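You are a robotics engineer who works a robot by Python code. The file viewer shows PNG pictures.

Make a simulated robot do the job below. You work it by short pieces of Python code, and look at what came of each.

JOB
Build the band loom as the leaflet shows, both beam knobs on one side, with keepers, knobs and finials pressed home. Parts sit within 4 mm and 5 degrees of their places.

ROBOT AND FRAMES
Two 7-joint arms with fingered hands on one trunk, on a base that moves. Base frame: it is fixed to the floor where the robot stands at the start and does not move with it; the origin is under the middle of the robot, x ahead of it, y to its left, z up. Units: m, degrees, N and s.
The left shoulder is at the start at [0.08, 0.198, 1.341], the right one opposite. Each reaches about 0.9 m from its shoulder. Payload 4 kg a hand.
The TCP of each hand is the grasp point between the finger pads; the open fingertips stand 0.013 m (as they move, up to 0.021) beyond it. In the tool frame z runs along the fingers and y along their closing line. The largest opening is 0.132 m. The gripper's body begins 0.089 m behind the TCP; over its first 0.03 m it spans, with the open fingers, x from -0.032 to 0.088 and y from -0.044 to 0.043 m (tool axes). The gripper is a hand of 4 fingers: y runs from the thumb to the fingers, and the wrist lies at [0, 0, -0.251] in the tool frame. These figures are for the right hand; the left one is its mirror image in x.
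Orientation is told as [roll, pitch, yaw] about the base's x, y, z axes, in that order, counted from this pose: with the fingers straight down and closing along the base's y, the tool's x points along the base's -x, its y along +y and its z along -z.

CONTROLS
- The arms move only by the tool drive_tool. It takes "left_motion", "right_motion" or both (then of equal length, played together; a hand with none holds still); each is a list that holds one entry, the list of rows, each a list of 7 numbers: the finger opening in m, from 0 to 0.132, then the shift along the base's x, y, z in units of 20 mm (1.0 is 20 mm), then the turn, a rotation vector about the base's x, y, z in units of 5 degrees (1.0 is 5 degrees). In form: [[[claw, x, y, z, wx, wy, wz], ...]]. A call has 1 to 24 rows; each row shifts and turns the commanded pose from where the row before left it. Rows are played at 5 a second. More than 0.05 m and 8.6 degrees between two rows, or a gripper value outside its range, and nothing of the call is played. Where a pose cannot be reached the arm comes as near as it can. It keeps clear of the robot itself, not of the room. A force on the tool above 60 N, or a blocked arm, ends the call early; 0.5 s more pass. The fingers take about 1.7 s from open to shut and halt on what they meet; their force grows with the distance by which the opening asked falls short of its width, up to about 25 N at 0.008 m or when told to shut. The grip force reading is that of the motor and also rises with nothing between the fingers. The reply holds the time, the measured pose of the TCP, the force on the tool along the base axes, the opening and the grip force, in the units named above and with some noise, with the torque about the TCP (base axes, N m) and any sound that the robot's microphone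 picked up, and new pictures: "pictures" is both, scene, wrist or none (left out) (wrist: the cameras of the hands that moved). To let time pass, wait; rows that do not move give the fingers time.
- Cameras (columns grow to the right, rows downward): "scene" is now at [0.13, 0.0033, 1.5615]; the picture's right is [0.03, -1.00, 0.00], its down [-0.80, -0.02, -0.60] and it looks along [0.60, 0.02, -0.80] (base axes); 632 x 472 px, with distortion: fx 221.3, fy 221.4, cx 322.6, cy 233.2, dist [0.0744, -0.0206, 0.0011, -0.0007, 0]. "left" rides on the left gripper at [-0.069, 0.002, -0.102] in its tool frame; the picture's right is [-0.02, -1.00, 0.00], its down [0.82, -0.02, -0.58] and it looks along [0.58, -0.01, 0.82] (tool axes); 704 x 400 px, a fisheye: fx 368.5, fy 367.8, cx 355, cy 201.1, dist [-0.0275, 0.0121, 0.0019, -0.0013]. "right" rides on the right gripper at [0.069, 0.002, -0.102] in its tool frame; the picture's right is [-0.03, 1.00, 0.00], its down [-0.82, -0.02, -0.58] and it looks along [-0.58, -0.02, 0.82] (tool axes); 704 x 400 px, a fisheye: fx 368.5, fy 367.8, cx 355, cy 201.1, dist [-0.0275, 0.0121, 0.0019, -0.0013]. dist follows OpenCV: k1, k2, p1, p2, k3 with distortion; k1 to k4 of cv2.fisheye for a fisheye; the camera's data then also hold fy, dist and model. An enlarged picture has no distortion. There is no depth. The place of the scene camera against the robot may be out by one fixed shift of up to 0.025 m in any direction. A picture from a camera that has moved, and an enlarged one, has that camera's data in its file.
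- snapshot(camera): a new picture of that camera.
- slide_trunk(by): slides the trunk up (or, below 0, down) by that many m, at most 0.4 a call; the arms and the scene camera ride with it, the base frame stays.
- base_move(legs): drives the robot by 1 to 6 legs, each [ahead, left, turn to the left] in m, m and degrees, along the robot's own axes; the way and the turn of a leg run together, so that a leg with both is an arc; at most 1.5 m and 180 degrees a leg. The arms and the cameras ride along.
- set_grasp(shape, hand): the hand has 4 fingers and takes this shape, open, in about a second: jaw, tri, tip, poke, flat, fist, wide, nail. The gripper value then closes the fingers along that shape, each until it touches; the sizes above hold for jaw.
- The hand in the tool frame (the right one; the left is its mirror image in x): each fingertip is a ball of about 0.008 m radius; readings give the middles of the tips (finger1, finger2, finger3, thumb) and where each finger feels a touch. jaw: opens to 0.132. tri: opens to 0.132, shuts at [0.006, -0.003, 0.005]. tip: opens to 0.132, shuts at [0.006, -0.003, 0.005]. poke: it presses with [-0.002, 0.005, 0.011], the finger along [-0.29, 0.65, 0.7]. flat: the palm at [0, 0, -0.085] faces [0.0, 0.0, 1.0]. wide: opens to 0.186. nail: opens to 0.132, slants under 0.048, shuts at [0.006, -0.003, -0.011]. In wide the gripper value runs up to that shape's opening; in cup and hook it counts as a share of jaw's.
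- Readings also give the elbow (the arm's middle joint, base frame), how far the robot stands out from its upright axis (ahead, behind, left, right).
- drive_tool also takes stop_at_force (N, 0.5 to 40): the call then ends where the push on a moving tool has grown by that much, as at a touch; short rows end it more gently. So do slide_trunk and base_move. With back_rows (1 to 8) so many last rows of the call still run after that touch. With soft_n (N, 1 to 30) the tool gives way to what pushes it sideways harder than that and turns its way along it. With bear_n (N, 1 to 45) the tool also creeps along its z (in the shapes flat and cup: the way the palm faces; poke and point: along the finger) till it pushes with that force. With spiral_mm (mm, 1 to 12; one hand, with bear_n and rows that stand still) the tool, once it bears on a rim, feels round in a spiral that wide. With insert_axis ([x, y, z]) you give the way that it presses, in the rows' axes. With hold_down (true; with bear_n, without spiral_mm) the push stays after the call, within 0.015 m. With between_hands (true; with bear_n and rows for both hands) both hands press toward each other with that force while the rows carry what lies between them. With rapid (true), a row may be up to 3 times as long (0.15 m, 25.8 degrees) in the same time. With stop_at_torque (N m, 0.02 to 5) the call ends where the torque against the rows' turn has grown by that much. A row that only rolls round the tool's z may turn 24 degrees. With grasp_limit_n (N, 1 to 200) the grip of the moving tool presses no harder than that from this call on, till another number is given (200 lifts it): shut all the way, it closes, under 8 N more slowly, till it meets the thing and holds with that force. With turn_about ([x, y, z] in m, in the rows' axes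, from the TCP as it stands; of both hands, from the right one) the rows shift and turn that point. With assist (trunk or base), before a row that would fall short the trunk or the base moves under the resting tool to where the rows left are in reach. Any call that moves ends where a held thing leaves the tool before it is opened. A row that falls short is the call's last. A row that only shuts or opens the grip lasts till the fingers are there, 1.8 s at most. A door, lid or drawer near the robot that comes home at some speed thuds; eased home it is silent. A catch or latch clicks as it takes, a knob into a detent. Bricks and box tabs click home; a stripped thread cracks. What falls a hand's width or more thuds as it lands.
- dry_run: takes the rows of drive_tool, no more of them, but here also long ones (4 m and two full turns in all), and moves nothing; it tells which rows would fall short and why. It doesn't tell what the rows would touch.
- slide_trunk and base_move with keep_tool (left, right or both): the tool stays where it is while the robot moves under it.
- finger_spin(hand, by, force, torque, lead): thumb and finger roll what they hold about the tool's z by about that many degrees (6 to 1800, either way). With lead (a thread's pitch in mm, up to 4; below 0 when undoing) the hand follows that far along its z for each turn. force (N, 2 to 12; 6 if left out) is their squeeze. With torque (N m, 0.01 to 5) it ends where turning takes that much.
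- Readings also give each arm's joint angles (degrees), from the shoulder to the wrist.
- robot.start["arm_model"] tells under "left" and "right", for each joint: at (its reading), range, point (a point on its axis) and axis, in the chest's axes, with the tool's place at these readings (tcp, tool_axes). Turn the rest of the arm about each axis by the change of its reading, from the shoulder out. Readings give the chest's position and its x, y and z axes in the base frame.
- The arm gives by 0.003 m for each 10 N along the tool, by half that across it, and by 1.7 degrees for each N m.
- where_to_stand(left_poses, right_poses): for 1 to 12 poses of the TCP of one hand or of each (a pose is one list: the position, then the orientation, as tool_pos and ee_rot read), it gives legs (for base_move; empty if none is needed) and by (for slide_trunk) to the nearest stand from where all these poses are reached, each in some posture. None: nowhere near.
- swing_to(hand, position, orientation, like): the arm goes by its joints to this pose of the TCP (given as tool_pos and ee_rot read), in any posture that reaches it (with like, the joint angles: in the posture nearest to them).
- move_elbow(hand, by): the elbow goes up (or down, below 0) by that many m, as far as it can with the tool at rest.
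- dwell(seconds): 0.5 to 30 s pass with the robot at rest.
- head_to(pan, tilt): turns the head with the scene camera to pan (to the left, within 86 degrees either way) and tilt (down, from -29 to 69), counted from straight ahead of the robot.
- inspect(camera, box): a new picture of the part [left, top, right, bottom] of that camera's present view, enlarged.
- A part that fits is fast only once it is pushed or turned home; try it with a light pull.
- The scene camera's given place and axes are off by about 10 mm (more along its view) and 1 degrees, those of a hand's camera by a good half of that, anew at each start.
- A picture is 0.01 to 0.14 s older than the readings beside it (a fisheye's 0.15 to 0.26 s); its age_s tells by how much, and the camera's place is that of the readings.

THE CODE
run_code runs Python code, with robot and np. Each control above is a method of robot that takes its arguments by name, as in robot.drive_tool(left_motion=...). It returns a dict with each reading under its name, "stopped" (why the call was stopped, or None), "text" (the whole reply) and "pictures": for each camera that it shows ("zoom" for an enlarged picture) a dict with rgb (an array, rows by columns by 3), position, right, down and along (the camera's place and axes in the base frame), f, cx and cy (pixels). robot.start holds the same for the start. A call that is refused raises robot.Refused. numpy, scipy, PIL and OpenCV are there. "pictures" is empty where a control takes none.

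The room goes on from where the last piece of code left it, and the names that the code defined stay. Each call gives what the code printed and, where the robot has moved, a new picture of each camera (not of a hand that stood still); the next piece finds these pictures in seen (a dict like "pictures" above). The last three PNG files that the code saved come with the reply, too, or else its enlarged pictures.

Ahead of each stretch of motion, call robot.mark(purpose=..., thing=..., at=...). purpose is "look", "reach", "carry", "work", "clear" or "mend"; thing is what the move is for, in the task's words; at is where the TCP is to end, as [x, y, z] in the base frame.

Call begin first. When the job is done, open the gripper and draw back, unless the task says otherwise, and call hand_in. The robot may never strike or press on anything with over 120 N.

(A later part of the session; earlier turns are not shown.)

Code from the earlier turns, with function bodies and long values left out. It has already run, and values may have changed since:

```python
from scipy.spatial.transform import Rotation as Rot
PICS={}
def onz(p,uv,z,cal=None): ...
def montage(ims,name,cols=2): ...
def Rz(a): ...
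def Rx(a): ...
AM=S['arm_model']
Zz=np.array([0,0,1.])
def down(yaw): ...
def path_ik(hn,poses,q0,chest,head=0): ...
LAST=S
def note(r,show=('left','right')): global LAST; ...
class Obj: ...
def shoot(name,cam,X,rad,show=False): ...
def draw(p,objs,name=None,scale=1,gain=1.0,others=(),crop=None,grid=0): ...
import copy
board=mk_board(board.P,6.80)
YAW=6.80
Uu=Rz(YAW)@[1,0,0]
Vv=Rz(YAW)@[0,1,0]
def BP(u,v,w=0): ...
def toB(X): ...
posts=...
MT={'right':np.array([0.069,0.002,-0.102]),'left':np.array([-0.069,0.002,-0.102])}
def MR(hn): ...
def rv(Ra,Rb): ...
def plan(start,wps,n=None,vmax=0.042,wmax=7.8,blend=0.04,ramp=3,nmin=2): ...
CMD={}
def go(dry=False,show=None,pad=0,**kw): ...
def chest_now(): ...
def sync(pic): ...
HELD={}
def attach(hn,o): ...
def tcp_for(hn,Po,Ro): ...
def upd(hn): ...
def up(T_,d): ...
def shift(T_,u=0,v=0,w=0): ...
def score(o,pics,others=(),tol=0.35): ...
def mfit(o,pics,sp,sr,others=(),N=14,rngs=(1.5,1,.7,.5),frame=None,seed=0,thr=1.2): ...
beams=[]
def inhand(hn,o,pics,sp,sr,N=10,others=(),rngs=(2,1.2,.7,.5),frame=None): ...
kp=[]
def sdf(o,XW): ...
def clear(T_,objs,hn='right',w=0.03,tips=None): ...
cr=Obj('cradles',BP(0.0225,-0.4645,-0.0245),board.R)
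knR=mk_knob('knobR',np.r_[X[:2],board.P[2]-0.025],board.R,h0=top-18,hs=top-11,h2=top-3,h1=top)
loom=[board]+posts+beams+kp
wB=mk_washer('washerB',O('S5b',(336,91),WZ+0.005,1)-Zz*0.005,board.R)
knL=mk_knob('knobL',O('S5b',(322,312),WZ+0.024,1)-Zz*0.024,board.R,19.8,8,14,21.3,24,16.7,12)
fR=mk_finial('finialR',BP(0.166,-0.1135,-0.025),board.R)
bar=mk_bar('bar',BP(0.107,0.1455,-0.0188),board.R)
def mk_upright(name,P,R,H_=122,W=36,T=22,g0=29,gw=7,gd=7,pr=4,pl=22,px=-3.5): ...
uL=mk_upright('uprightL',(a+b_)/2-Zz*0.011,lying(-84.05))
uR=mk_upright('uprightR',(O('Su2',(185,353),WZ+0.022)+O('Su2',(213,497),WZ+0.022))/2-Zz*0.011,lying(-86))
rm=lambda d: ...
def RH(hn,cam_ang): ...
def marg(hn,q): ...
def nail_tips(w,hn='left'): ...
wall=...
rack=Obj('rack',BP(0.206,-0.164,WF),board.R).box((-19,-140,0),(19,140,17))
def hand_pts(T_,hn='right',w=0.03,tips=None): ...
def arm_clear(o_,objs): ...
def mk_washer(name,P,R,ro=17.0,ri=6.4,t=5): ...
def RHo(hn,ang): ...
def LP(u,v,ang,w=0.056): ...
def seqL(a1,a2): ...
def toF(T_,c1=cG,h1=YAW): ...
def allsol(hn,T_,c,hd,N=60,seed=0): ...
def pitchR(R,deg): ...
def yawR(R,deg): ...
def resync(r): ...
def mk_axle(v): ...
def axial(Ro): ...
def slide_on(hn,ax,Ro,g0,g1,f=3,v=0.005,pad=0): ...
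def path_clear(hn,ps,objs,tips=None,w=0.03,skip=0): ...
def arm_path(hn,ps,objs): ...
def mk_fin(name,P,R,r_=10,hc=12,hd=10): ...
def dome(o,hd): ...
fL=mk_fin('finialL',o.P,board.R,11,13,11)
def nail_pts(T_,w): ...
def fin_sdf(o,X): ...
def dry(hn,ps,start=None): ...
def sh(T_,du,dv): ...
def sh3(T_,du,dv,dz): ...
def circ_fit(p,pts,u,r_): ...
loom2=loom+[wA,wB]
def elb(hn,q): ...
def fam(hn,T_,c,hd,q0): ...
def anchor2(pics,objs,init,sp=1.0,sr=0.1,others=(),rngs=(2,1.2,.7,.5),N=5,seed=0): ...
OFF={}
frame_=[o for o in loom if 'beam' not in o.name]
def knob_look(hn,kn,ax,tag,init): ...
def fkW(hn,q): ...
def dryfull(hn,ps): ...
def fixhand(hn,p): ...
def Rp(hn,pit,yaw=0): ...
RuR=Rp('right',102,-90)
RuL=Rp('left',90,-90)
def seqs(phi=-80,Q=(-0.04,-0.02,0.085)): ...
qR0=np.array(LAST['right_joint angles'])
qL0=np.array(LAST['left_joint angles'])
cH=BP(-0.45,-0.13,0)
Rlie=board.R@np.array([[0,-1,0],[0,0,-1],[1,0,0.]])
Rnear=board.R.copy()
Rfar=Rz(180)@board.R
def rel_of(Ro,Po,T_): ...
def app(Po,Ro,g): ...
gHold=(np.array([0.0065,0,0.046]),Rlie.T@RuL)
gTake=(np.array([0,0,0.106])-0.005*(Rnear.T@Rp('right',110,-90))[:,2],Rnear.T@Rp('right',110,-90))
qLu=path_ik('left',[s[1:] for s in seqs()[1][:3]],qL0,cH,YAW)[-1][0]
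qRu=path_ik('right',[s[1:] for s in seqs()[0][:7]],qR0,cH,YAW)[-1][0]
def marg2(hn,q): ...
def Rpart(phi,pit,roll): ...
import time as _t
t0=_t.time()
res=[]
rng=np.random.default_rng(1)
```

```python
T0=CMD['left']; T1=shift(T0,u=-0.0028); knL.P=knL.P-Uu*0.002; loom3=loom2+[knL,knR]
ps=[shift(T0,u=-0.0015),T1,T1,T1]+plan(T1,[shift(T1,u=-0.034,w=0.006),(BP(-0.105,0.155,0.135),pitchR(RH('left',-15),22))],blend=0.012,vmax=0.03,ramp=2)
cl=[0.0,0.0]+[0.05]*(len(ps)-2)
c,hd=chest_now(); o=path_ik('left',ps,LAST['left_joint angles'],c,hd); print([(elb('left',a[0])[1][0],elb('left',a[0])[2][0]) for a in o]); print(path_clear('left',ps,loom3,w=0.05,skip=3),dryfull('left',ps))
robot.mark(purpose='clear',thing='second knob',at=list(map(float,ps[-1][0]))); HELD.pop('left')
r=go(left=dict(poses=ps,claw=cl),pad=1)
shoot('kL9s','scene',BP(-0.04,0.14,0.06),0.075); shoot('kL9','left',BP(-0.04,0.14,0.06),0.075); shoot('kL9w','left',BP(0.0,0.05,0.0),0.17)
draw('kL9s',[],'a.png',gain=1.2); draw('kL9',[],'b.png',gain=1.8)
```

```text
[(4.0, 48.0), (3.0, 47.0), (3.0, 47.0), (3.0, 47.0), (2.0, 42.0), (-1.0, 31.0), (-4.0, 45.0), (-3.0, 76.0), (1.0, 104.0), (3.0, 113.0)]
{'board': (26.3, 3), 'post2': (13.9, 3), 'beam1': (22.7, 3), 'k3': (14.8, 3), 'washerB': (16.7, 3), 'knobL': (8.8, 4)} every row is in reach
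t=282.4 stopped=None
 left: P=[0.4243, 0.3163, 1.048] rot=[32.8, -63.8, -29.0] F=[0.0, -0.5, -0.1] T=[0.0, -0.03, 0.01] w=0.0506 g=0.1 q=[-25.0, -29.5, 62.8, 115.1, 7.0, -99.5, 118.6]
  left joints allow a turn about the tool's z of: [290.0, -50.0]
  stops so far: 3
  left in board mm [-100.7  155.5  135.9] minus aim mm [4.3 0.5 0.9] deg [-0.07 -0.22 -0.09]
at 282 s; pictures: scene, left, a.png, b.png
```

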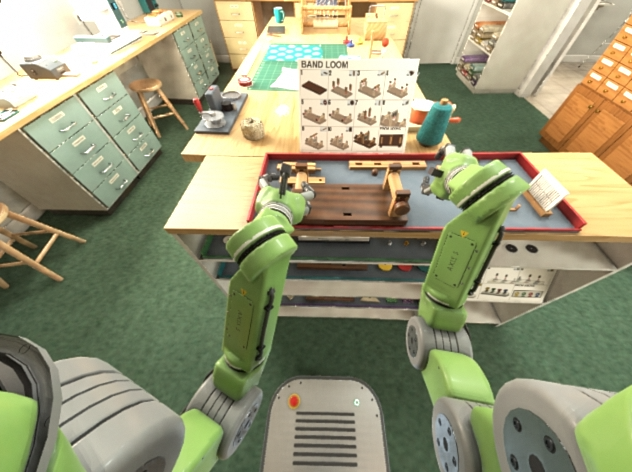

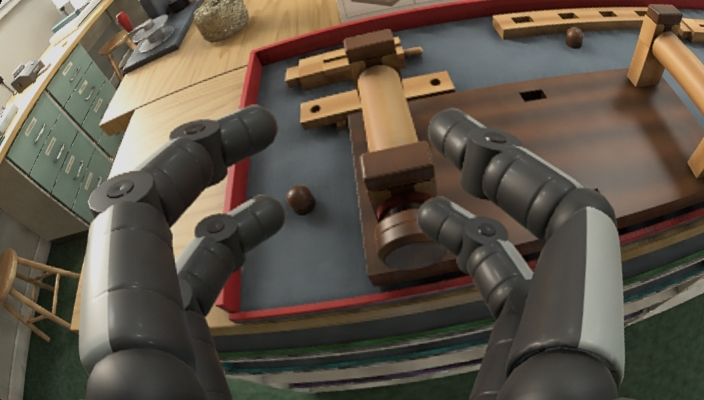

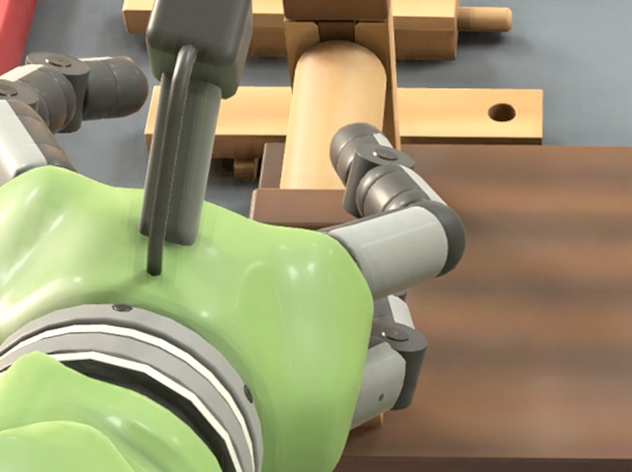

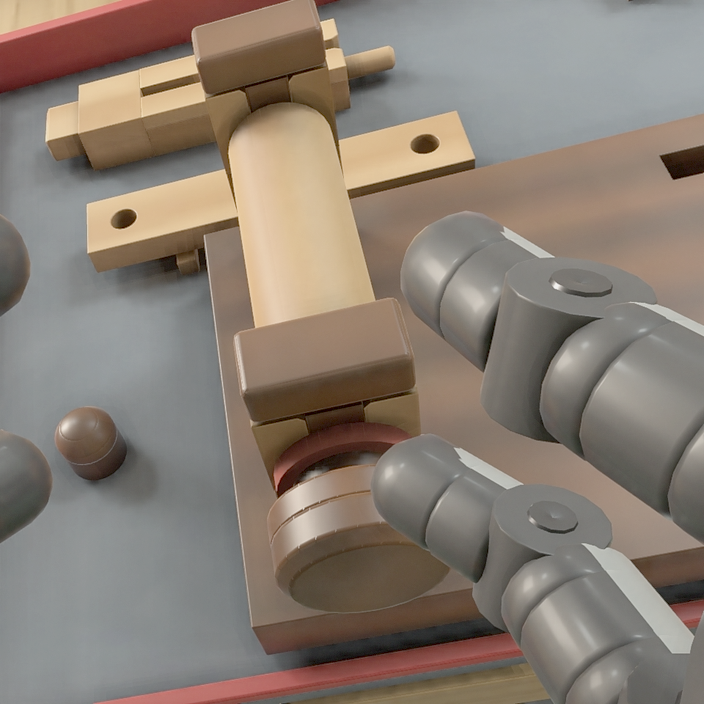

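```python
anchor2(['kL9w','kL9'],[board],OFF['left'],others=loom3,sp=1.2); sync('kL9')
def report(o,pics,sp,sr,oth):
    q=copy.copy(o); import io,contextlib
    with contextlib.redirect_stdout(io.StringIO()): mfit(q,pics,sp,sr,others=[x for x in oth if x is not o],N=8)
    print(o.name,np.round(toB(q.P)*1000,1),'turn',np.round(np.degrees(rv(o.R,q.R))@board.R,1),'score',round(score(q,pics,[x for x in oth if x is not o]),2)); return q
knL.R=axial(knL.R)
L_=[report(beams[0],['kL9'],(2,.3,.3),(.01,)*3,loom3),report(wB,['kL9'],(2,.3,.3),(.01,)*3,loom3),report(knL,['kL9'],(2,.3,.3),(.01,)*3,loom3),report(posts[0],['kL9'],(.3,.3,.1),(1,1.5,.5),loom3),report(posts[1],['kL9'],(.3,.3,.1),(1,1.5,.5),loom3)]
draw('kL9',L_+[board],'a.png',gain=1.8,others=kp if isinstance(kp,list) else list(kp.values()))
```

```text
anchor ('left', 282.4) mm [-1.95 -0.7  -1.75] deg [-0.   -0.13 -0.15] n 551 med 0.09 score 361
 sync left true-cmd mm [2.35 0.11 0.29] deg [ 0.02 -0.28 -0.11]
beam1 [  1.9 139.3  55.7] turn [-0. -0.  0.] score 0.84
washerB [-67.3 139.7  55.5] turn [-0.  0.  0.] score 0.56
knobL [-72.9 139.6  56.5] turn [ 0. -0.  0.] score 0.54
post1 [ 58.  139.8   0. ] turn [0.3 0.3 0. ] score 0.64
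post2 [-57.8 140.1   0. ] turn [0.5 0.4 0.5] score 0.67
at 282 s; pictures: a.png
```

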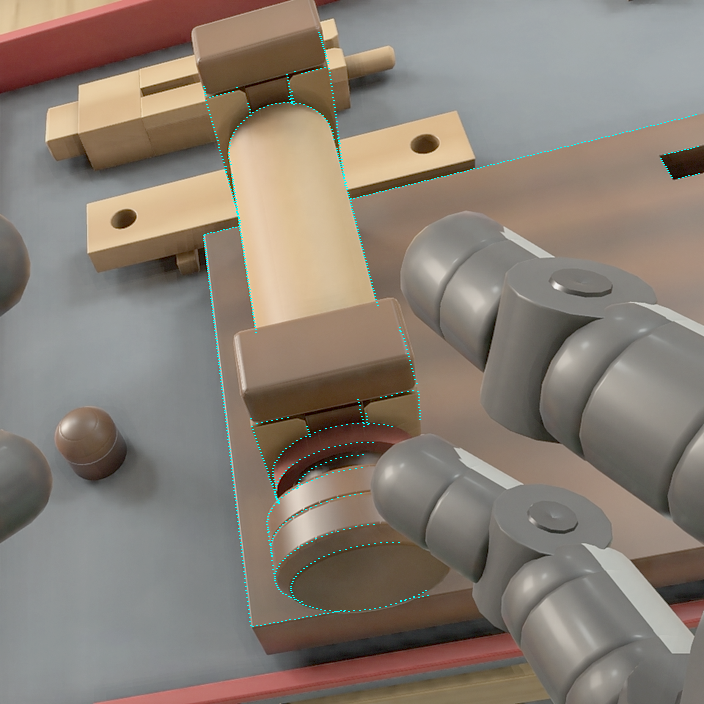

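```python
beams[0].P,wB.P,knL.P=L_[0].P,L_[1].P,L_[2].P
c,hd=chest_now(); print(LAST['trunk travel left (down, up)'])
robot.mark(purpose='reach',thing='uprights',at=list(map(float,BP(0.169,-0.405,-0.009))))
r=note(robot.slide_trunk(by=float(min(1.425-c[2],LAST['trunk travel left (down, up)'][1]-0.004))),()); resync(r)
c,hd=chest_now(); d=Rz(hd).T@(cH-c); print(d)
if toB(CMD['left'][0])[2]>0.3:
    r=note(robot.base_move(legs=[[float(d[0]),float(d[1]),0.0]])); resync(r)
```

```text
[-0.577, 0.263]
t=286.2 stopped=None
  stops so far: 3
 chest board [-623.   55.  511.] z 1.4231 head 6.55 | left [-100.   153.6  391.5] right [ -26.5 -224.2  391.5]
[ 0.174  -0.1847  0.0019]
t=288.7 stopped=None
 left: P=[0.6227, 0.1505, 1.3052] rot=[33.0, -63.6, -29.1] F=[-0.2, 0.4, 0.0] T=[-0.01, 0.02, -0.01] w=0.0506 g=0.0 q=[-25.1, -29.1, 62.7, 115.1, 7.1, -100.0, 118.8]
 right: P=[0.7391, -0.2187, 1.3036] rot=[-61.4, -9.0, 80.0] F=[-0.3, -1.3, -0.8] T=[0.01, 0.02, 0.0] w=0.0431 g=0.0 q=[6.7, -0.4, 45.1, 110.7, 137.7, 114.6, -25.7]
  stops so far: 3
 chest board [-446. -132.  512.] z 1.4239 head 6.47 | left [ 76.6 -32.6 393.1] right [ 148.4 -413.   391.5]
at 289 s; pictures: scene, right, left
```

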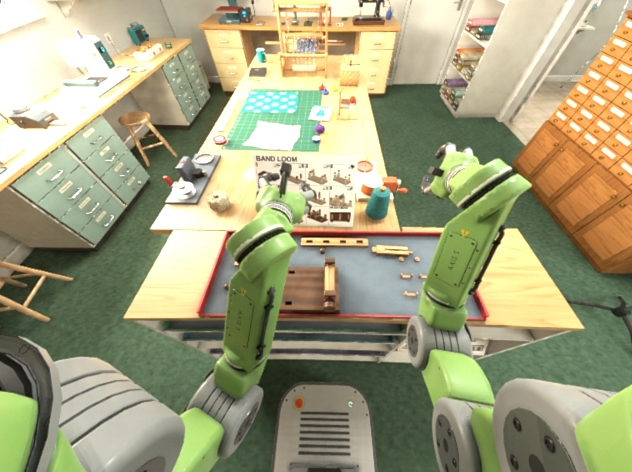

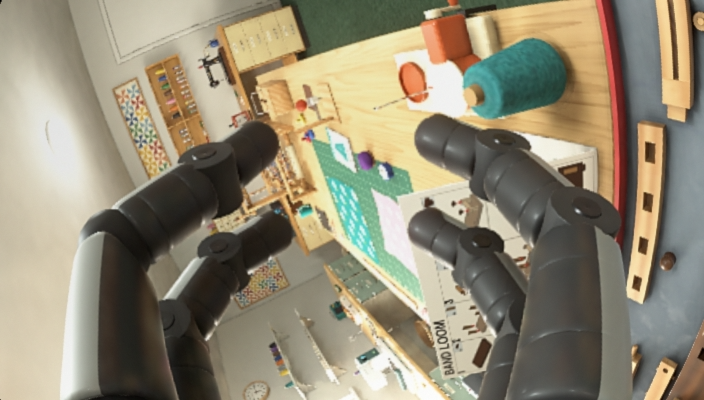

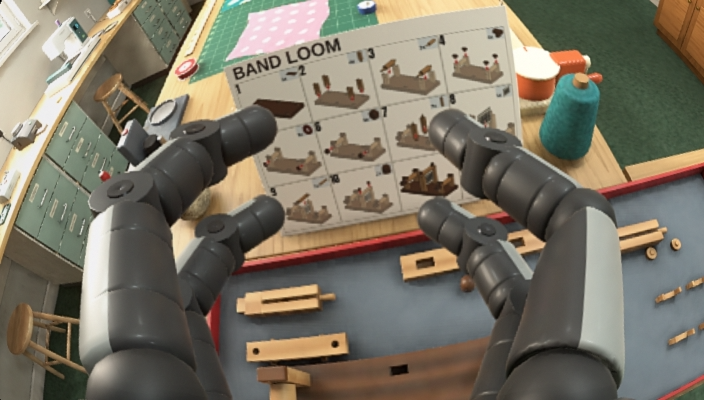

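```python
discs=Obj('discs',board.P,board.R)
for xy in((117,-491),(122,-440)): discs.cyl(12,-26,-12,xy=xy)
def up_grasp(o,zc,lean,hn,h=0.0):
    """tips' middle at part (x=h, z=zc); camera at the peg end, wrist leaning toward the peg by lean"""
    R=Rp(hn,90+lean,-90); R=o.R@Rlie.T@R; return (o.W([h,0,zc])-R[:,2]*0.005,R)
tUR=up_grasp(uR,0.06,12,'right',0.002); tUL=up_grasp(uL,0.046,0,'left',0.002)
env=loom3+[wall,bar,discs,rack,cr,fL,fR]
for w in(0.044,0.05): print(w,clear(tUR,env+[uR],'right',w),clear(tUL,env+[uL],'left',w))
hR=shift(tUR,w=0.06); hL=shift(tUL,w=0.06)
psr=plan(CMD['right'],[up(hR,0.06),hR]); psl=plan(CMD['left'],[up(hL,0.07),hL]); n=max(len(psr),len(psl))
psr=plan(CMD['right'],[up(hR,0.06),hR],n=n); psl=plan(CMD['left'],[up(hL,0.07),hL],n=n); print(n)
arm_path('right',psr+[tUR],loom); arm_path('left',psl+[tUL],loom); print(dryfull('right',psr+[tUR]),'|',dryfull('left',psl+[tUL]))
print(np.round(toB(hR[0])*1000),np.round(toB(hL[0])*1000))
```

```text
0.044 {'wall': 25.9, 'discs': 7.8, 'uprightR': 3.5} {'wall': 9.5, 'bar': 14.4, 'uprightL': 3.5}
0.05 {'wall': 25.0, 'discs': 7.5, 'uprightR': 6.5} {'wall': 7.6, 'bar': 12.8, 'uprightL': 6.5}
17
 worst 0.1 min margin 8 arm clear 231 end q [ 12.  35.  11.  43. 156. 110. -45.] max dq 15.0
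 worst 0.1 min margin 26 arm clear 106 end q [  12.   41.    9.   34.   32. -102.   19.] max dq 15.0
every row is in reach | every row is in reach
[ 166. -396.   52.] [186. 180.  51.]
at 289 s; pictures: scene
```

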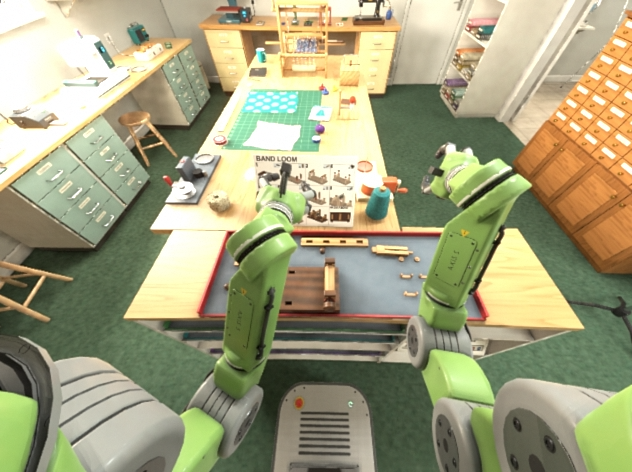

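```python
robot.mark(purpose='reach',thing='uprights',at=list(map(float,tUR[0])))
r=go(right=dict(poses=psr,claw=0.049),left=dict(poses=psl,claw=0.049),pad=2,grasp_limit_n=16)
for hn,o,tg in(('right',uR,'uR1'),('left',uL,'uL1')):
    shoot(tg,hn,o.W([0,0,0.055]),0.085); shoot(tg+'p',hn,o.W([0,0,0.12]),0.035); shoot(tg+'t',hn,o.W([0,0,0.0]),0.04)
montage([draw('uR1',[uR],None,gain=1.5),draw('uL1',[uL,bar],None,gain=1.5)],'a.png')
```

```text
t=293.1 stopped=None
 left: P=[0.7025, 0.3748, 0.9645] rot=[0.0, -0.1, -84.1] F=[-0.7, -0.1, -0.3] T=[-0.01, 0.01, -0.04] w=0.0499 g=0.0 q=[12.0, 32.8, 24.8, 38.8, 40.2, -118.8, 27.7]
 right: P=[0.7543, -0.1988, 0.9639] rot=[0.1, -11.9, 94.0] F=[0.1, -0.1, 0.9] T=[0.03, 0.04, 0.0] w=0.0498 g=0.0 q=[12.2, 29.4, 22.1, 47.9, 147.4, 126.2, -52.2]
  left_mean force: [0.05, 0.26, 0.02]
  right_mean force: [-0.08, 0.15, 0.19]
  left joints allow a turn about the tool's z of: [200.0, -150.0]
  right joints allow a turn about the tool's z of: [220.0, -120.0]
  stops so far: 3
  left in board mm [182.5 180.6  52.4] minus aim mm [-3.1  0.5  1.2] deg [-0.15 -0.07  0.07]
  right in board mm [ 165.9 -395.1   51.8] minus aim mm [0.1 1.1 0. ] deg [-0.1   0.13  0.12]
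at 293 s; pictures: scene, right, left, a.png
```

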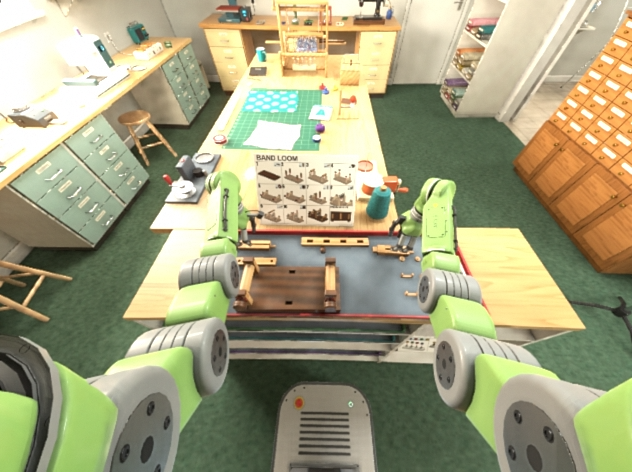

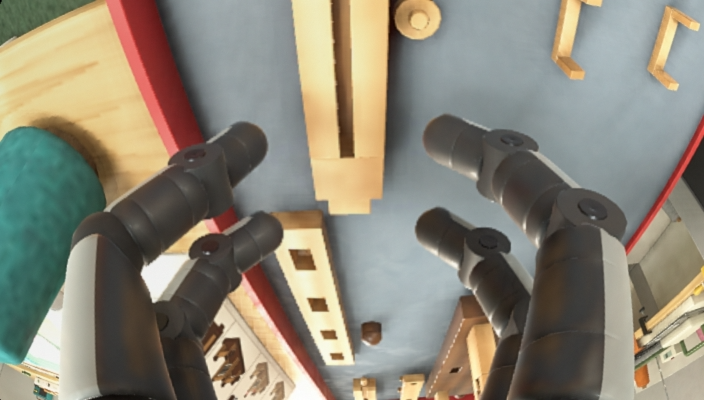

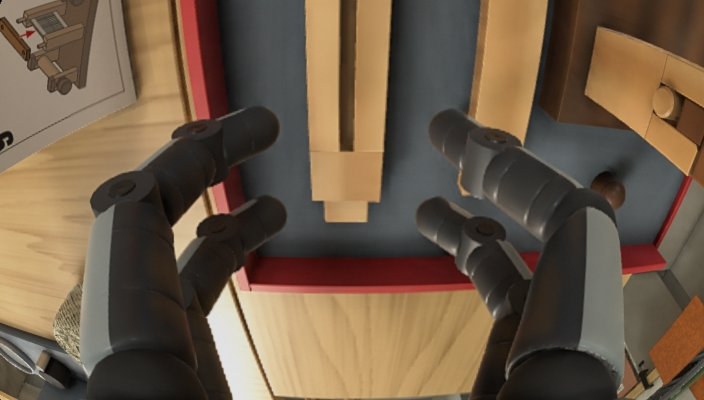

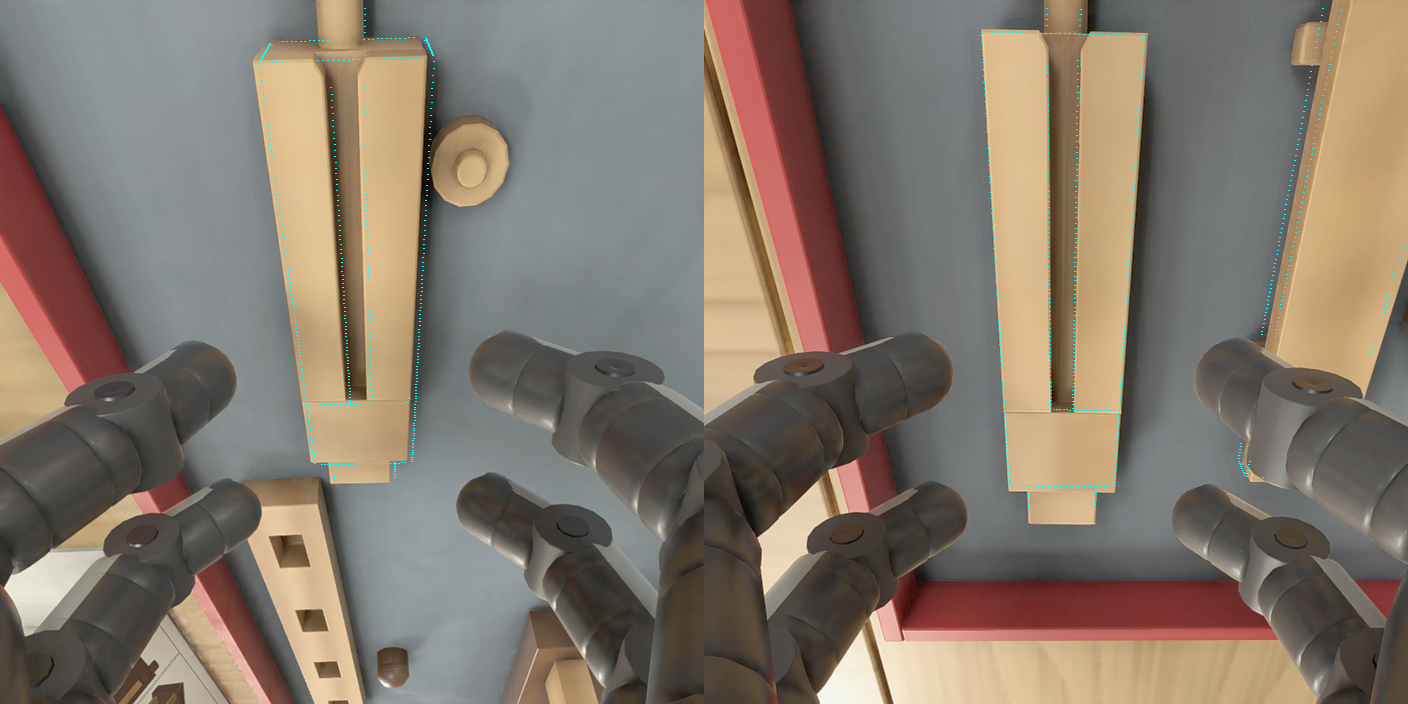

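```python
shoot('uL1w','left',BP(0.1,0.17,0.0),0.09)
anchor2(['uL1','uL1w'],[bar,board,posts[0]],(1,0,0),sp=1.5,others=loom3); sync('uL1')
mfit(uL,['uL1','uL1t','uL1p'],(1.5,1.5,0.7),(0.05,0.05,1),N=8); print('uL',np.round(toB(uL.P)*1000,1))
sync('uR1'); mfit(uR,['uR1','uR1t','uR1p'],(2,2,0.7),(0.05,0.05,1),N=10); print('uR',np.round(toB(uR.P)*1000,1))
p=PICS['uR1']
for nm,uv,z in(('disc top c',(470,162),-0.020),('disc edge +v',(468,206),-0.020),('disc edge far',(433,165),-0.020),('peg top',(470,169),-0.012)): print(nm,np.round(toB(onz(p,uv,BP(0,0,z)[2]))*1000,1))
montage([draw('uR1',[uR],None,gain=1.5),draw('uL1',[uL,bar],None,gain=1.5)],'a.png')
```

```text
anchor ('left', 293.1) mm [ 0.6   0.57 -2.68] deg [ 0.03 -0.08  0.05] n 559 med 0.09 score 399
 sync left true-cmd mm [-2.39  0.85  1.22] deg [0.05 0.03 0.08]
   score 0.81 mm [0.43 0.37 0.86] deg [ 0.05 -0.05 -0.14]
   score 0.808 mm [0.43 0.36 0.78] deg [-0.   -0.   -0.14]
   score 0.806 mm [0.43 0.36 0.79] deg [ 0.02  0.   -0.14]
uL [186.8 226.5 -14.9]
 sync right true-cmd mm [-0.13  1.7  -0.54] deg [-0.27  0.1   0.14]
   score 0.821 mm [ 1.46 -0.28 -0.8 ] deg [ 0.   -0.   -0.11]
   score 0.819 mm [ 1.47 -0.28 -0.82] deg [-0.03 -0.02 -0.11]
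   score 0.817 mm [ 1.47 -0.29 -0.82] deg [-0.04 -0.02 -0.11]
uR [ 170.3 -335.5  -15.9]
disc top c [ 133.4 -429.9  -20. ]
disc edge +v [ 133.2 -418.9  -20. ]
disc edge far [ 142.9 -429.9  -20. ]
peg top [ 134.5 -431.   -12. ]
at 293 s; pictures: a.png
```

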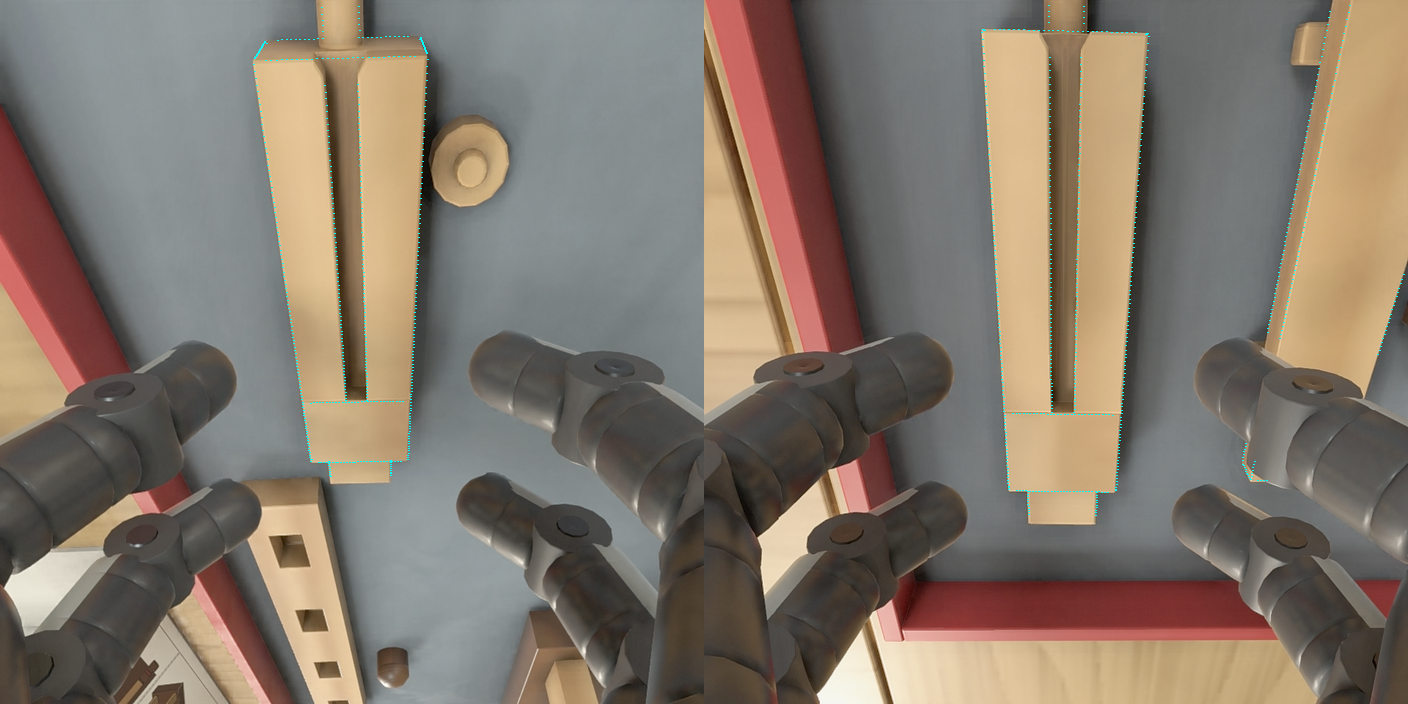

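```python
discs=Obj('discs',board.P,board.R); discs.cyl(11.5,-26,-18,xy=(133.4,-430)); discs.cyl(4,-26,-10,xy=(133.4,-430)); discs.cyl(12,-26,-12,xy=(122,-485))
tUR=up_grasp(uR,0.051,12,'right',0.003); tUL=up_grasp(uL,0.046,0,'left',0.001)
env=loom3+[wall,bar,discs,rack,cr,fL,fR]
print(clear(tUR,env+[uR],'right',0.049),clear(tUL,env+[uL],'left',0.049))
psr=plan(CMD['right'],[up(tUR,0.025),tUR],vmax=0.016,ramp=2,blend=0.02); psl=plan(CMD['left'],[up(tUL,0.025),tUL],vmax=0.016,ramp=2,blend=0.02,n=len(psr)); psr=plan(CMD['right'],[up(tUR,0.025),tUR],vmax=0.016,ramp=2,blend=0.02,n=len(psl))
cl=[0.049]*(len(psr)+1)+[0.0]*3
r=go(right=dict(poses=psr+[psr[-1]]*4,claw=cl),left=dict(poses=psl+[psl[-1]]*4,claw=cl),grasp_limit_n=16)
for hn,o,tg in(('right',uR,'uR2'),('left',uL,'uL2')):
    shoot(tg,hn,o.W([0,0,0.05]),0.075); shoot(tg+'t',hn,o.W([0,0,0.0]),0.035)
    inhand(hn,o,[tg,tg+'t'],(1.5,1.5,1.5),(1,1,1),N=10); print(np.round(np.degrees(rv(Rlie,o.R))@board.R,2))
montage([draw('uR2',[uR],None,gain=1.5),draw('uL2',[uL],None,gain=1.5)],'a.png')
```

```text
{'wall': 23.7, 'discs': 8.1, 'uprightR': 6.0} {'wall': 7.5, 'bar': 13.2, 'uprightL': 6.0}
t=296.4 stopped=None
 left: P=[0.7042, 0.3744, 0.9031] rot=[-0.1, -0.1, -84.0] F=[0.2, -0.4, -0.1] T=[0.02, 0.0, -0.01] w=0.0327 g=15.4 q=[11.9, 39.0, 13.1, 33.4, 32.3, -103.4, 19.9]
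 right: P=[0.7546, -0.1905, 0.9068] rot=[-0.4, -12.4, 93.6] F=[-0.7, 0.0, -1.1] T=[-0.07, -0.03, 0.01] w=0.033 g=16.4 q=[11.8, 32.9, 13.2, 44.2, 155.8, 111.9, -45.2]
  left_mean force: [0.29, -0.01, 0.05]
  left_touch: [[-0.0173, 0.0168, 0.0043], [0.0181, 0.018, 0.0045], [0.0177, -0.0175, 0.0045], [-0.0179, -0.019, 0.0056]]
  right_mean force: [-0.08, -0.08, 0.08]
  right_touch: [[0.0191, 0.0176, 0.0049], [-0.0178, 0.0165, 0.0049], [-0.0178, -0.0191, 0.0036], [0.0176, -0.0189, 0.0054]]
  left joints allow a turn about the tool's z of: [190.0, -160.0]
  right joints allow a turn about the tool's z of: [210.0, -130.0]
  stops so far: 3
  left in board mm [184.1 180.   -9. ] minus aim mm [-1.8 -0.4 -0. ] deg [-0.2   0.08  0.31]
  right in board mm [ 167.2 -386.9   -5.3] minus aim mm [-0.4  0.5  2.7] deg [ 0.37 -0.38 -0.28]
   score 0.785 mm [ 0.74  0.58 -1.12] deg [-0.06  0.14  0.08]
   score 0.785 mm [ 0.72  0.58 -1.11] deg [-0.05  0.19  0.08]
   score 0.784 mm [ 0.75  0.59 -1.13] deg [-0.05  0.03  0.08]
 in hand mm [-49.64  -0.7   19.76]
[-0.06  0.11 -2.93]
   score 0.822 mm [ 0.21  0.7  -0.11] deg [ 0.05 -0.72 -0.55]
   score 0.818 mm [ 0.23  0.65 -0.08] deg [ 0.09 -0.77 -0.55]
   score 0.815 mm [ 0.22  0.64 -0.07] deg [ 0.11 -0.74 -0.55]
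 in hand mm [46.7   0.2   6.11]
[ 0.16 -0.69 -1.66]
at 296 s; pictures: scene, right, left, a.png
```

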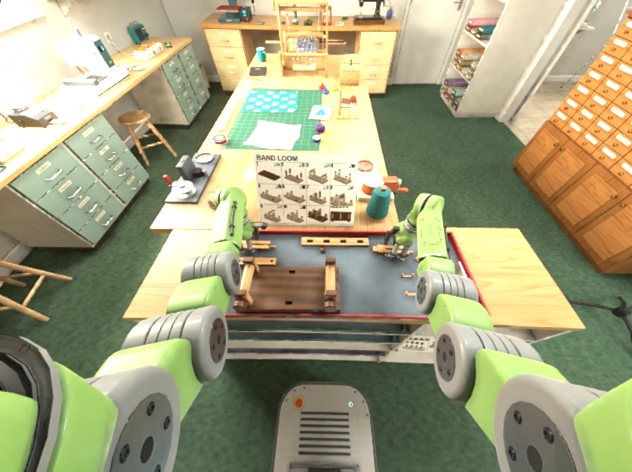

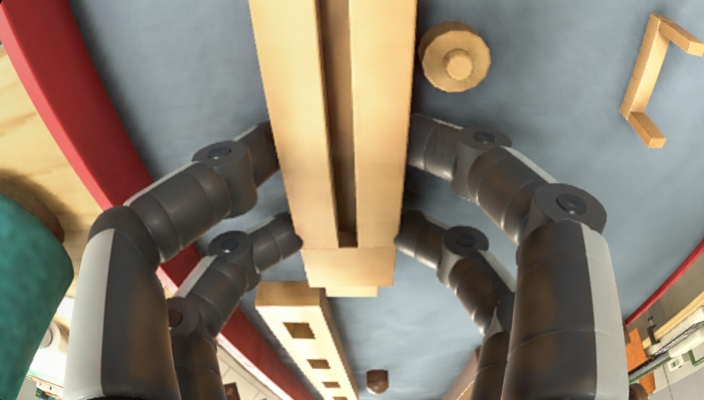

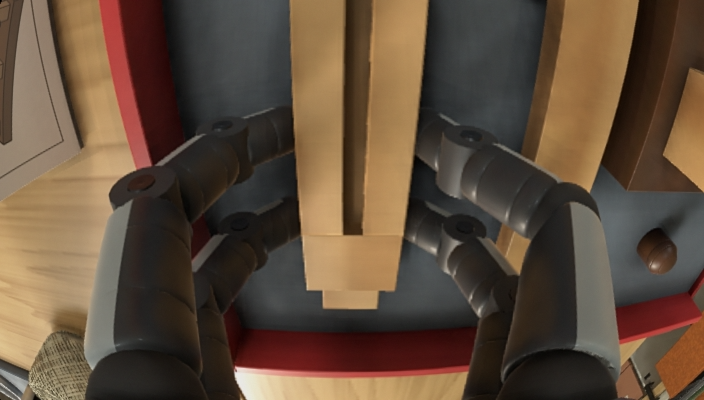

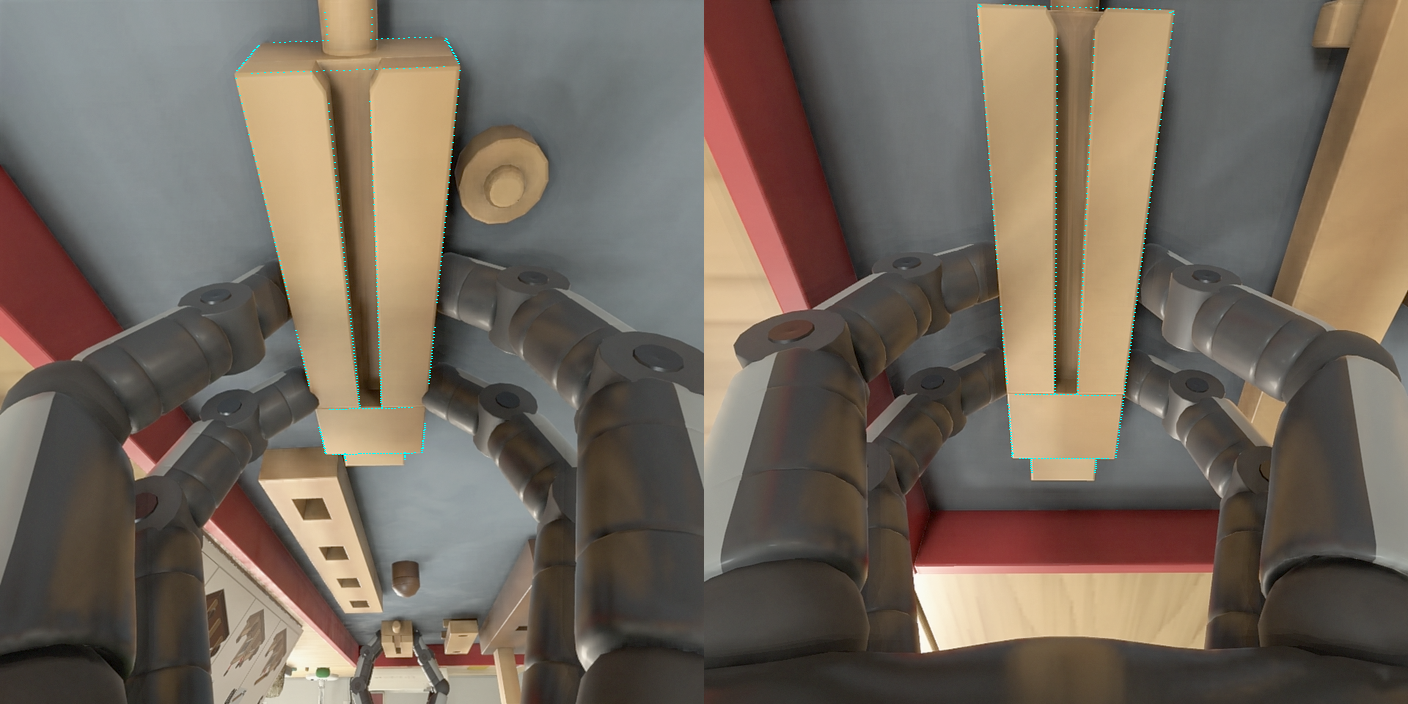

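```python
cH,hdH=chest_now()
uFar=mk_upright('far',BP(0.058,0,0),Rfar); 
def part_pts(o):
    X=[]
    for lo,hi in o.boxes:
        X+=[[x,y,z] for x in(lo[0],hi[0]) for y in(lo[1],0,hi[1]) for z in np.linspace(lo[2],hi[2],max(2,int((hi[2]-lo[2])/0.012)))]
    for r_,z0,z1,xy in o.cyls: X+=[[xy[0]+r_*np.cos(a),xy[1]+r_*np.sin(a),z] for a in np.arange(0,6.28,0.785) for z in(z0,z1)]
    return np.array(X)
def part_clear(o,P,R,objs):
    X=P+part_pts(o)@R.T; d={q.name:round(1000*float(sdf(q,X).min()),1) for q in objs}; return {k:v for k,v in d.items() if v<30}
def hands_gap(Tl,wl_,Tr,wr_):
    A,ra=hand_pts(Tl,'left',wl_); B_,rb=hand_pts(Tr,'right',wr_); return round(1000*float((np.linalg.norm(A[:,None]-B_[None],axis=2)-ra[:,None]-rb[None]).min()),1)
gHold=(-HELD['left'][2].T@HELD['left'][1],HELD['left'][2].T)
Rt_=Rnear.T@Rp('right',110,-90); gTake=(np.array([0,0,0.104])-0.005*Rt_[:,2],Rt_)
qLu=path_ik('left',[up(CMD['left'],0.1)],LAST['left_joint angles'],cH,hdH)[-1][0]
qRu=path_ik('right',[s[1:] for s in seqs()[0][2:7]],LAST['right_joint angles'],cH,hdH)[-1][0]
res=[]; t0=_t.time(); rng=np.random.default_rng(2); obst=loom3+[uFar]
while _t.time()-t0<45:
    phi=rng.uniform(-85,-55); pit=rng.uniform(0,25); roll=rng.uniform(40,90); Q=(rng.uniform(-0.06,0.06),rng.uniform(-0.1,0.02),rng.uniform(0.15,0.23))
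    Ro=Rpart(phi,pit,roll); Po=BP(*Q)-Ro[:,2]*0.07; Th=app(Po,Ro,gHold); Tt=app(Po,Ro,gTake)
    cs=list(part_clear(uL,Po,Ro,obst).values())+list(clear(Th,obst,'left',0.055).values())+list(clear(Tt,obst,'right',0.04).values())
    if cs and min(cs)<25: continue
    a=path_ik('left',[Th,(Th[0]-Th[1][:,2]*0.04,Th[1])],qLu,cH,hdH)
    if max(x[2] for x in a)>0.002 or min(marg2('left',x[0]) for x in a)<18: continue
    b=path_ik('right',[(Tt[0]-Tt[1][:,2]*0.05,Tt[1]),Tt,app(BP(-0.058,0,0.03),Rnear,gTake)],qRu,cH,hdH)
    if max(x[2] for x in b)>0.002: continue
    m=min([marg2('left',x[0]) for x in a]+[marg2('right',x[0]) for x in b[:2]])
    res.append((-round(m),round(phi),round(pit),round(roll),np.round(Q,3).tolist(),np.round(a[0][0]).astype(int).tolist(),np.round(b[1][0]).astype(int).tolist(),np.round(b[2][0]).astype(int).tolist(),arm_clear(a[0],obst),elb('left',a[1][0])[1][0],elb('right',b[0][0])[1][0],hands_gap(Th,0.055,Tt,0.04)))
res.sort(key=lambda a:a[0]); print(len(res))
for a in res[:12]: print(a)
```

```text
748
(-30, -69, 4, 74, [0.048, -0.007, 0.227], [27, -12, 41, 72, 128, -120, -23], [-50, -27, 54, 101, 131, 92, -92], [-38, -4, 41, 87, 139, 145, -12], 85, 51.0, 24.0, 26.6)
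(-30, -66, 7, 57, [0.05, 0.003, 0.225], [29, -16, 46, 71, 124, -118, -6], [-42, -16, 63, 86, 134, 119, -113], [-38, -3, 40, 88, 139, 146, -13], 94, 42.0, 35.0, 26.6)
(-29, -70, 3, 54, [0.026, -0.088, 0.205], [16, -22, 41, 77, 119, -105, -14], [-36, -31, 69, 96, 131, 124, -120], [-38, -1, 37, 90, 137, 148, -14], 55, 21.0, -3.0, 26.6)
(-29, -71, 8, 55, [0.03, -0.08, 0.224], [17, -22, 46, 79, 117, -109, -7], [-34, -30, 70, 96, 135, 124, -118], [-38, -3, 40, 88, 138, 146, -13], 89, 20.0, -4.0, 26.6)
(-29, -67, 1, 62, [0.037, -0.063, 0.229], [20, -20, 41, 80, 121, -105, -19], [-40, -31, 65, 99, 132, 113, -115], [-38, -2, 39, 89, 138, 147, -13], 70, 26.0, 3.0, 26.6)
(-28, -79, 6, 63, [0.038, -0.086, 0.227], [16, -13, 44, 70, 124, -117, -13], [-41, -31, 62, 104, 127, 113, -102], [-38, -1, 37, 91, 137, 148, -14], 80, 46.0, 6.0, 26.6)
(-28, -59, 1, 63, [-0.016, 0.001, 0.205], [35, -31, 41, 85, 128, -115, -19], [-52, -32, 61, 101, 132, 108, -109], [-38, -3, 41, 87, 139, 145, -12], 88, 17.0, 18.0, 26.6)
(-28, -75, 7, 57, [0.057, -0.002, 0.23], [26, -8, 47, 61, 130, -127, -4], [-45, -13, 62, 85, 126, 121, -107], [-38, -1, 36, 91, 137, 148, -14], 91, 62.0, 43.0, 26.6)
(-28, -56, 4, 55, [-0.029, 0.009, 0.22], [39, -38, 47, 90, 125, -117, -8], [-48, -28, 69, 94, 133, 123, -120], [-38, -3, 40, 88, 138, 146, -13], 123, 9.0, 16.0, 26.6)
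(-28, -68, 11, 77, [0.021, 0.008, 0.223], [31, -18, 47, 77, 126, -126, -19], [-53, -31, 50, 106, 134, 84, -81], [-38, -5, 45, 85, 140, 143, -11], 113, 38.0, 22.0, 26.6)
(-28, -69, 10, 59, [0.033, -0.024, 0.229], [26, -20, 48, 76, 122, -119, -6], [-41, -25, 64, 95, 136, 116, -109], [-38, -4, 42, 87, 139, 145, -12], 102, 31.0, 15.0, 26.6)
(-28, -69, 9, 62, [0.053, 0.003, 0.224], [28, -13, 46, 69, 124, -121, -9], [-44, -19, 60, 92, 136, 109, -104], [-38, -4, 42, 87, 139, 145, -12], 96, 49.0, 29.0, 26.6)
at 296 s; pictures: none, as the robot has not moved
```

```python
RoHO=Rpart(-68,6,65); PoHO=BP(0.025,0.0,0.215)-RoHO[:,2]*0.07; ThHO=app(PoHO,RoHO,gHold); TtHO=app(PoHO,RoHO,gTake)
waitL=(ThHO[0]+board.R@np.array([0.02,0.15,0.0]),ThHO[1])
mF=BP(0.058,0,0); overF=tcp_for('right',mF+Zz*0.027,Rfar)
wr=[up(CMD['right'],0.07),(BP(0.11,-0.22,0.185),Rp('right',58,-40)),(BP(0.06,-0.05,0.18),Rp('right',20,-5)),up(overF,0.045),overF]
psr=plan(CMD['right'],wr,blend=[0.03,0.08,0.04,0.02])
wl=[up(CMD['left'],0.08),(BP(0.13,0.19,0.19),Rot.from_rotvec(0.45*rv(CMD['left'][1],waitL[1])).as_matrix()@CMD['left'][1]),waitL]
psl=plan(CMD['left'],wl,blend=[0.03,0.05],n=len(psr)); print(len(psr),len(psl))
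def held_clear(hn,ps,objs,skip=0):
    o,p_,r_=HELD[hn]; m={}
    for i,T_ in enumerate(ps):
        if i<skip: continue
        for k,v in part_clear(o,T_[0]+T_[1]@p_,T_[1]@r_,objs).items():
            if k not in m or v<m[k][0]: m[k]=(v,i)
    return m
print('R',path_clear('right',psr,env,w=0.033,skip=2),held_clear('right',psr,env,2)); print('L',path_clear('left',psl,env,w=0.033,skip=2),held_clear('left',psl,env,2))
print(min(hands_gap(a,0.033,b,0.033) for a,b in zip(psl,psr)))
arm_path('right',psr+[up(overF,-0.03)],loom); arm_path('left',psl,loom); print(dryfull('right',psr+[up(overF,-0.03)]),'|',dryfull('left',psl))
Cl=waitL[0]+waitL[1]@MT['left']; dl=(waitL[1]@MR('left')).T@(mF-Cl); print('left cam sees mortise at deg',np.degrees(np.arctan2(dl[:2],dl[2])),np.linalg.norm(dl))
```

```text
23 23
R {} {'k1': (23.4, 15), 'board': (10.0, 22)}
L {} {}
100.8
 worst 0.1 min margin 9 arm clear 95 end q [-63.  -2.  17.  66.  79.  72. -16.] max dq 11.0
 worst 0.1 min margin 16 arm clear 107 end q [  45.    4.   45.   43.  144. -148.   -5.] max dq 7.0
every row is in reach | every row is in reach
left cam sees mortise at deg [ 35.5693 -16.149 ] 0.3514803171042746
at 296 s; pictures: scene
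```

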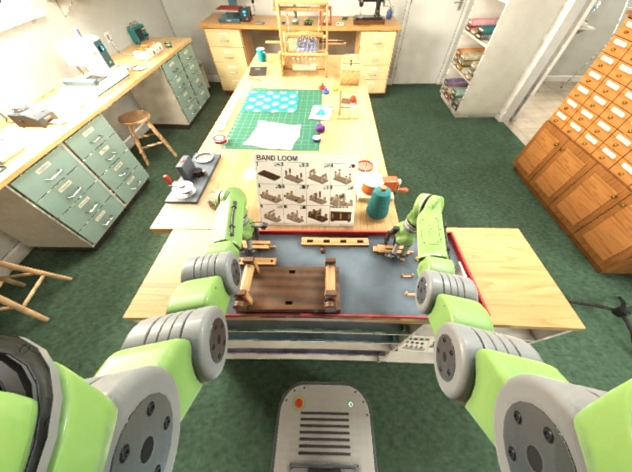

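```python
robot.mark(purpose='carry',thing='upright',at=list(map(float,tcp_for('right',mF,Rfar)[0])))
r=go(right=dict(poses=psr),left=dict(poses=psl),pad=2); upd('right'); upd('left')
def upr_look(tag,m,hn='right',o=uR,cams=('scene','left')):
    shoot(tag,hn,m+Zz*0.012,0.035); shoot(tag+'b',hn,o.W([0,0,0.045]),0.07); shoot(tag+'w',hn,m*0.5+board.P*0.5,0.2)
    anchor2([tag,tag+'w'],frame_,OFF.get(hn,(0,0,0)),sp=1.5,sr=0.15,others=[o]+loom3,rngs=(3,2,1.2,.7,.5)); sync(tag); upd(hn)
    pics=[tag,tag+'b']
    for cam in cams:
        shoot(tag+cam,cam,m+Zz*0.025,0.045); shoot(tag+cam+'w',cam,board.P,0.19)
        anchor2([tag+cam,tag+cam+'w'],frame_,OFF.get(cam,(0,0,0)),sp=1.5,sr=0.15,others=[uL,uR]+loom3,rngs=(3,2,1.2,.7,.5)); pics.append(tag+cam)
    mfit(o,pics,(0.7,0.7,0.7),(0.7,0.7,0.7),others=loom3,N=8); attach(hn,o)
    tip=o.W([0,0,-0.017]); print('tip - mortise',np.round((tip-m)@board.R*1000,2),'tilt deg',np.round(np.degrees(rv(Rfar if o.R[:,0]@Uu<0 else Rnear,o.R))@board.R,2))
    montage([draw(k,[o,board],None,gain=1.5,others=loom3) for k in [tag]+pics[2:]+[tag+'b']],'a.png')
upr_look('uF1',mF)
```

```text
t=303.1 stopped=None
 left: P=[0.586, 0.3433, 1.1178] rot=[83.4, -25.2, -148.5] F=[-0.5, -0.3, -1.7] T=[0.02, 0.03, 0.01] w=0.0327 g=16.5 q=[44.4, 4.6, 44.3, 43.2, 143.8, -147.0, -5.6]
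 right: P=[0.5891, 0.1795, 0.9925] rot=[0.2, 77.7, -172.8] F=[0.5, 0.4, -0.3] T=[0.0, 0.01, -0.02] w=0.0336 g=16.2 q=[-62.6, -5.9, 22.5, 69.9, 81.7, 72.9, -22.8]
  left_mean force: [0.1, 0.35, -0.71]
  left_touch: [[-0.0181, 0.0166, 0.0051], [0.0181, 0.0178, 0.0055], [0.0177, -0.0179, 0.0049], [-0.0181, -0.0199, 0.0045]]
  right_mean force: [0.02, -0.03, -1.08]
  right_touch: [[0.0179, 0.0186, 0.0038], [-0.0183, 0.0167, 0.0052], [-0.0177, -0.0194, 0.0037], [0.0185, -0.0178, 0.0038]]
  left joints allow a turn about the tool's z of: [170.0, -190.0]
  right joints allow a turn about the tool's z of: [190.0, -160.0]
  stops so far: 3
  left in board mm [ 63.1 163.1 205.7] minus aim mm [ 1.  -1.5 -0.6] deg [-0.16  0.31 -0.09]
  right in board mm [46.7  0.1 80.4] minus aim mm [-2.3  0.9  0.7] deg [-0.12  0.23  0.06]
anchor ('right', 303.1) mm [-0.7  -0.89 -2.69] deg [-0.17 -0.16 -0.03] n 431 med 0.4 score 156
 sync right true-cmd mm [-3.17  0.74 -0.4 ] deg [-0.24  0.12 -0.04]
anchor ('scene', 303.1) mm [-1.92 -1.39 -1.37] deg [ 0.09 -0.16  0.03] n 1084 med 0.29 score 461
anchor ('left', 303.1) mm [-0.36 -2.14 -5.46] deg [ 0.01 -0.05 -0.1 ] n 353 med 0.14 score 204
   score 0.546 mm [0.26 0.28 0.49] deg [ 0.44 -0.42  0.05]
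   score 0.546 mm [0.22 0.21 0.47] deg [ 0.41 -0.38 -0.14]
   score 0.546 mm [0.23 0.25 0.48] deg [ 0.42 -0.39 -0.  ]
 in hand mm [-49.11  -0.98  19.91]
tip - mortise [-2.94  0.85 10.07] tilt deg [ 0.19 -0.3   0.01]
at 303 s; pictures: scene, right, left, a.png
```

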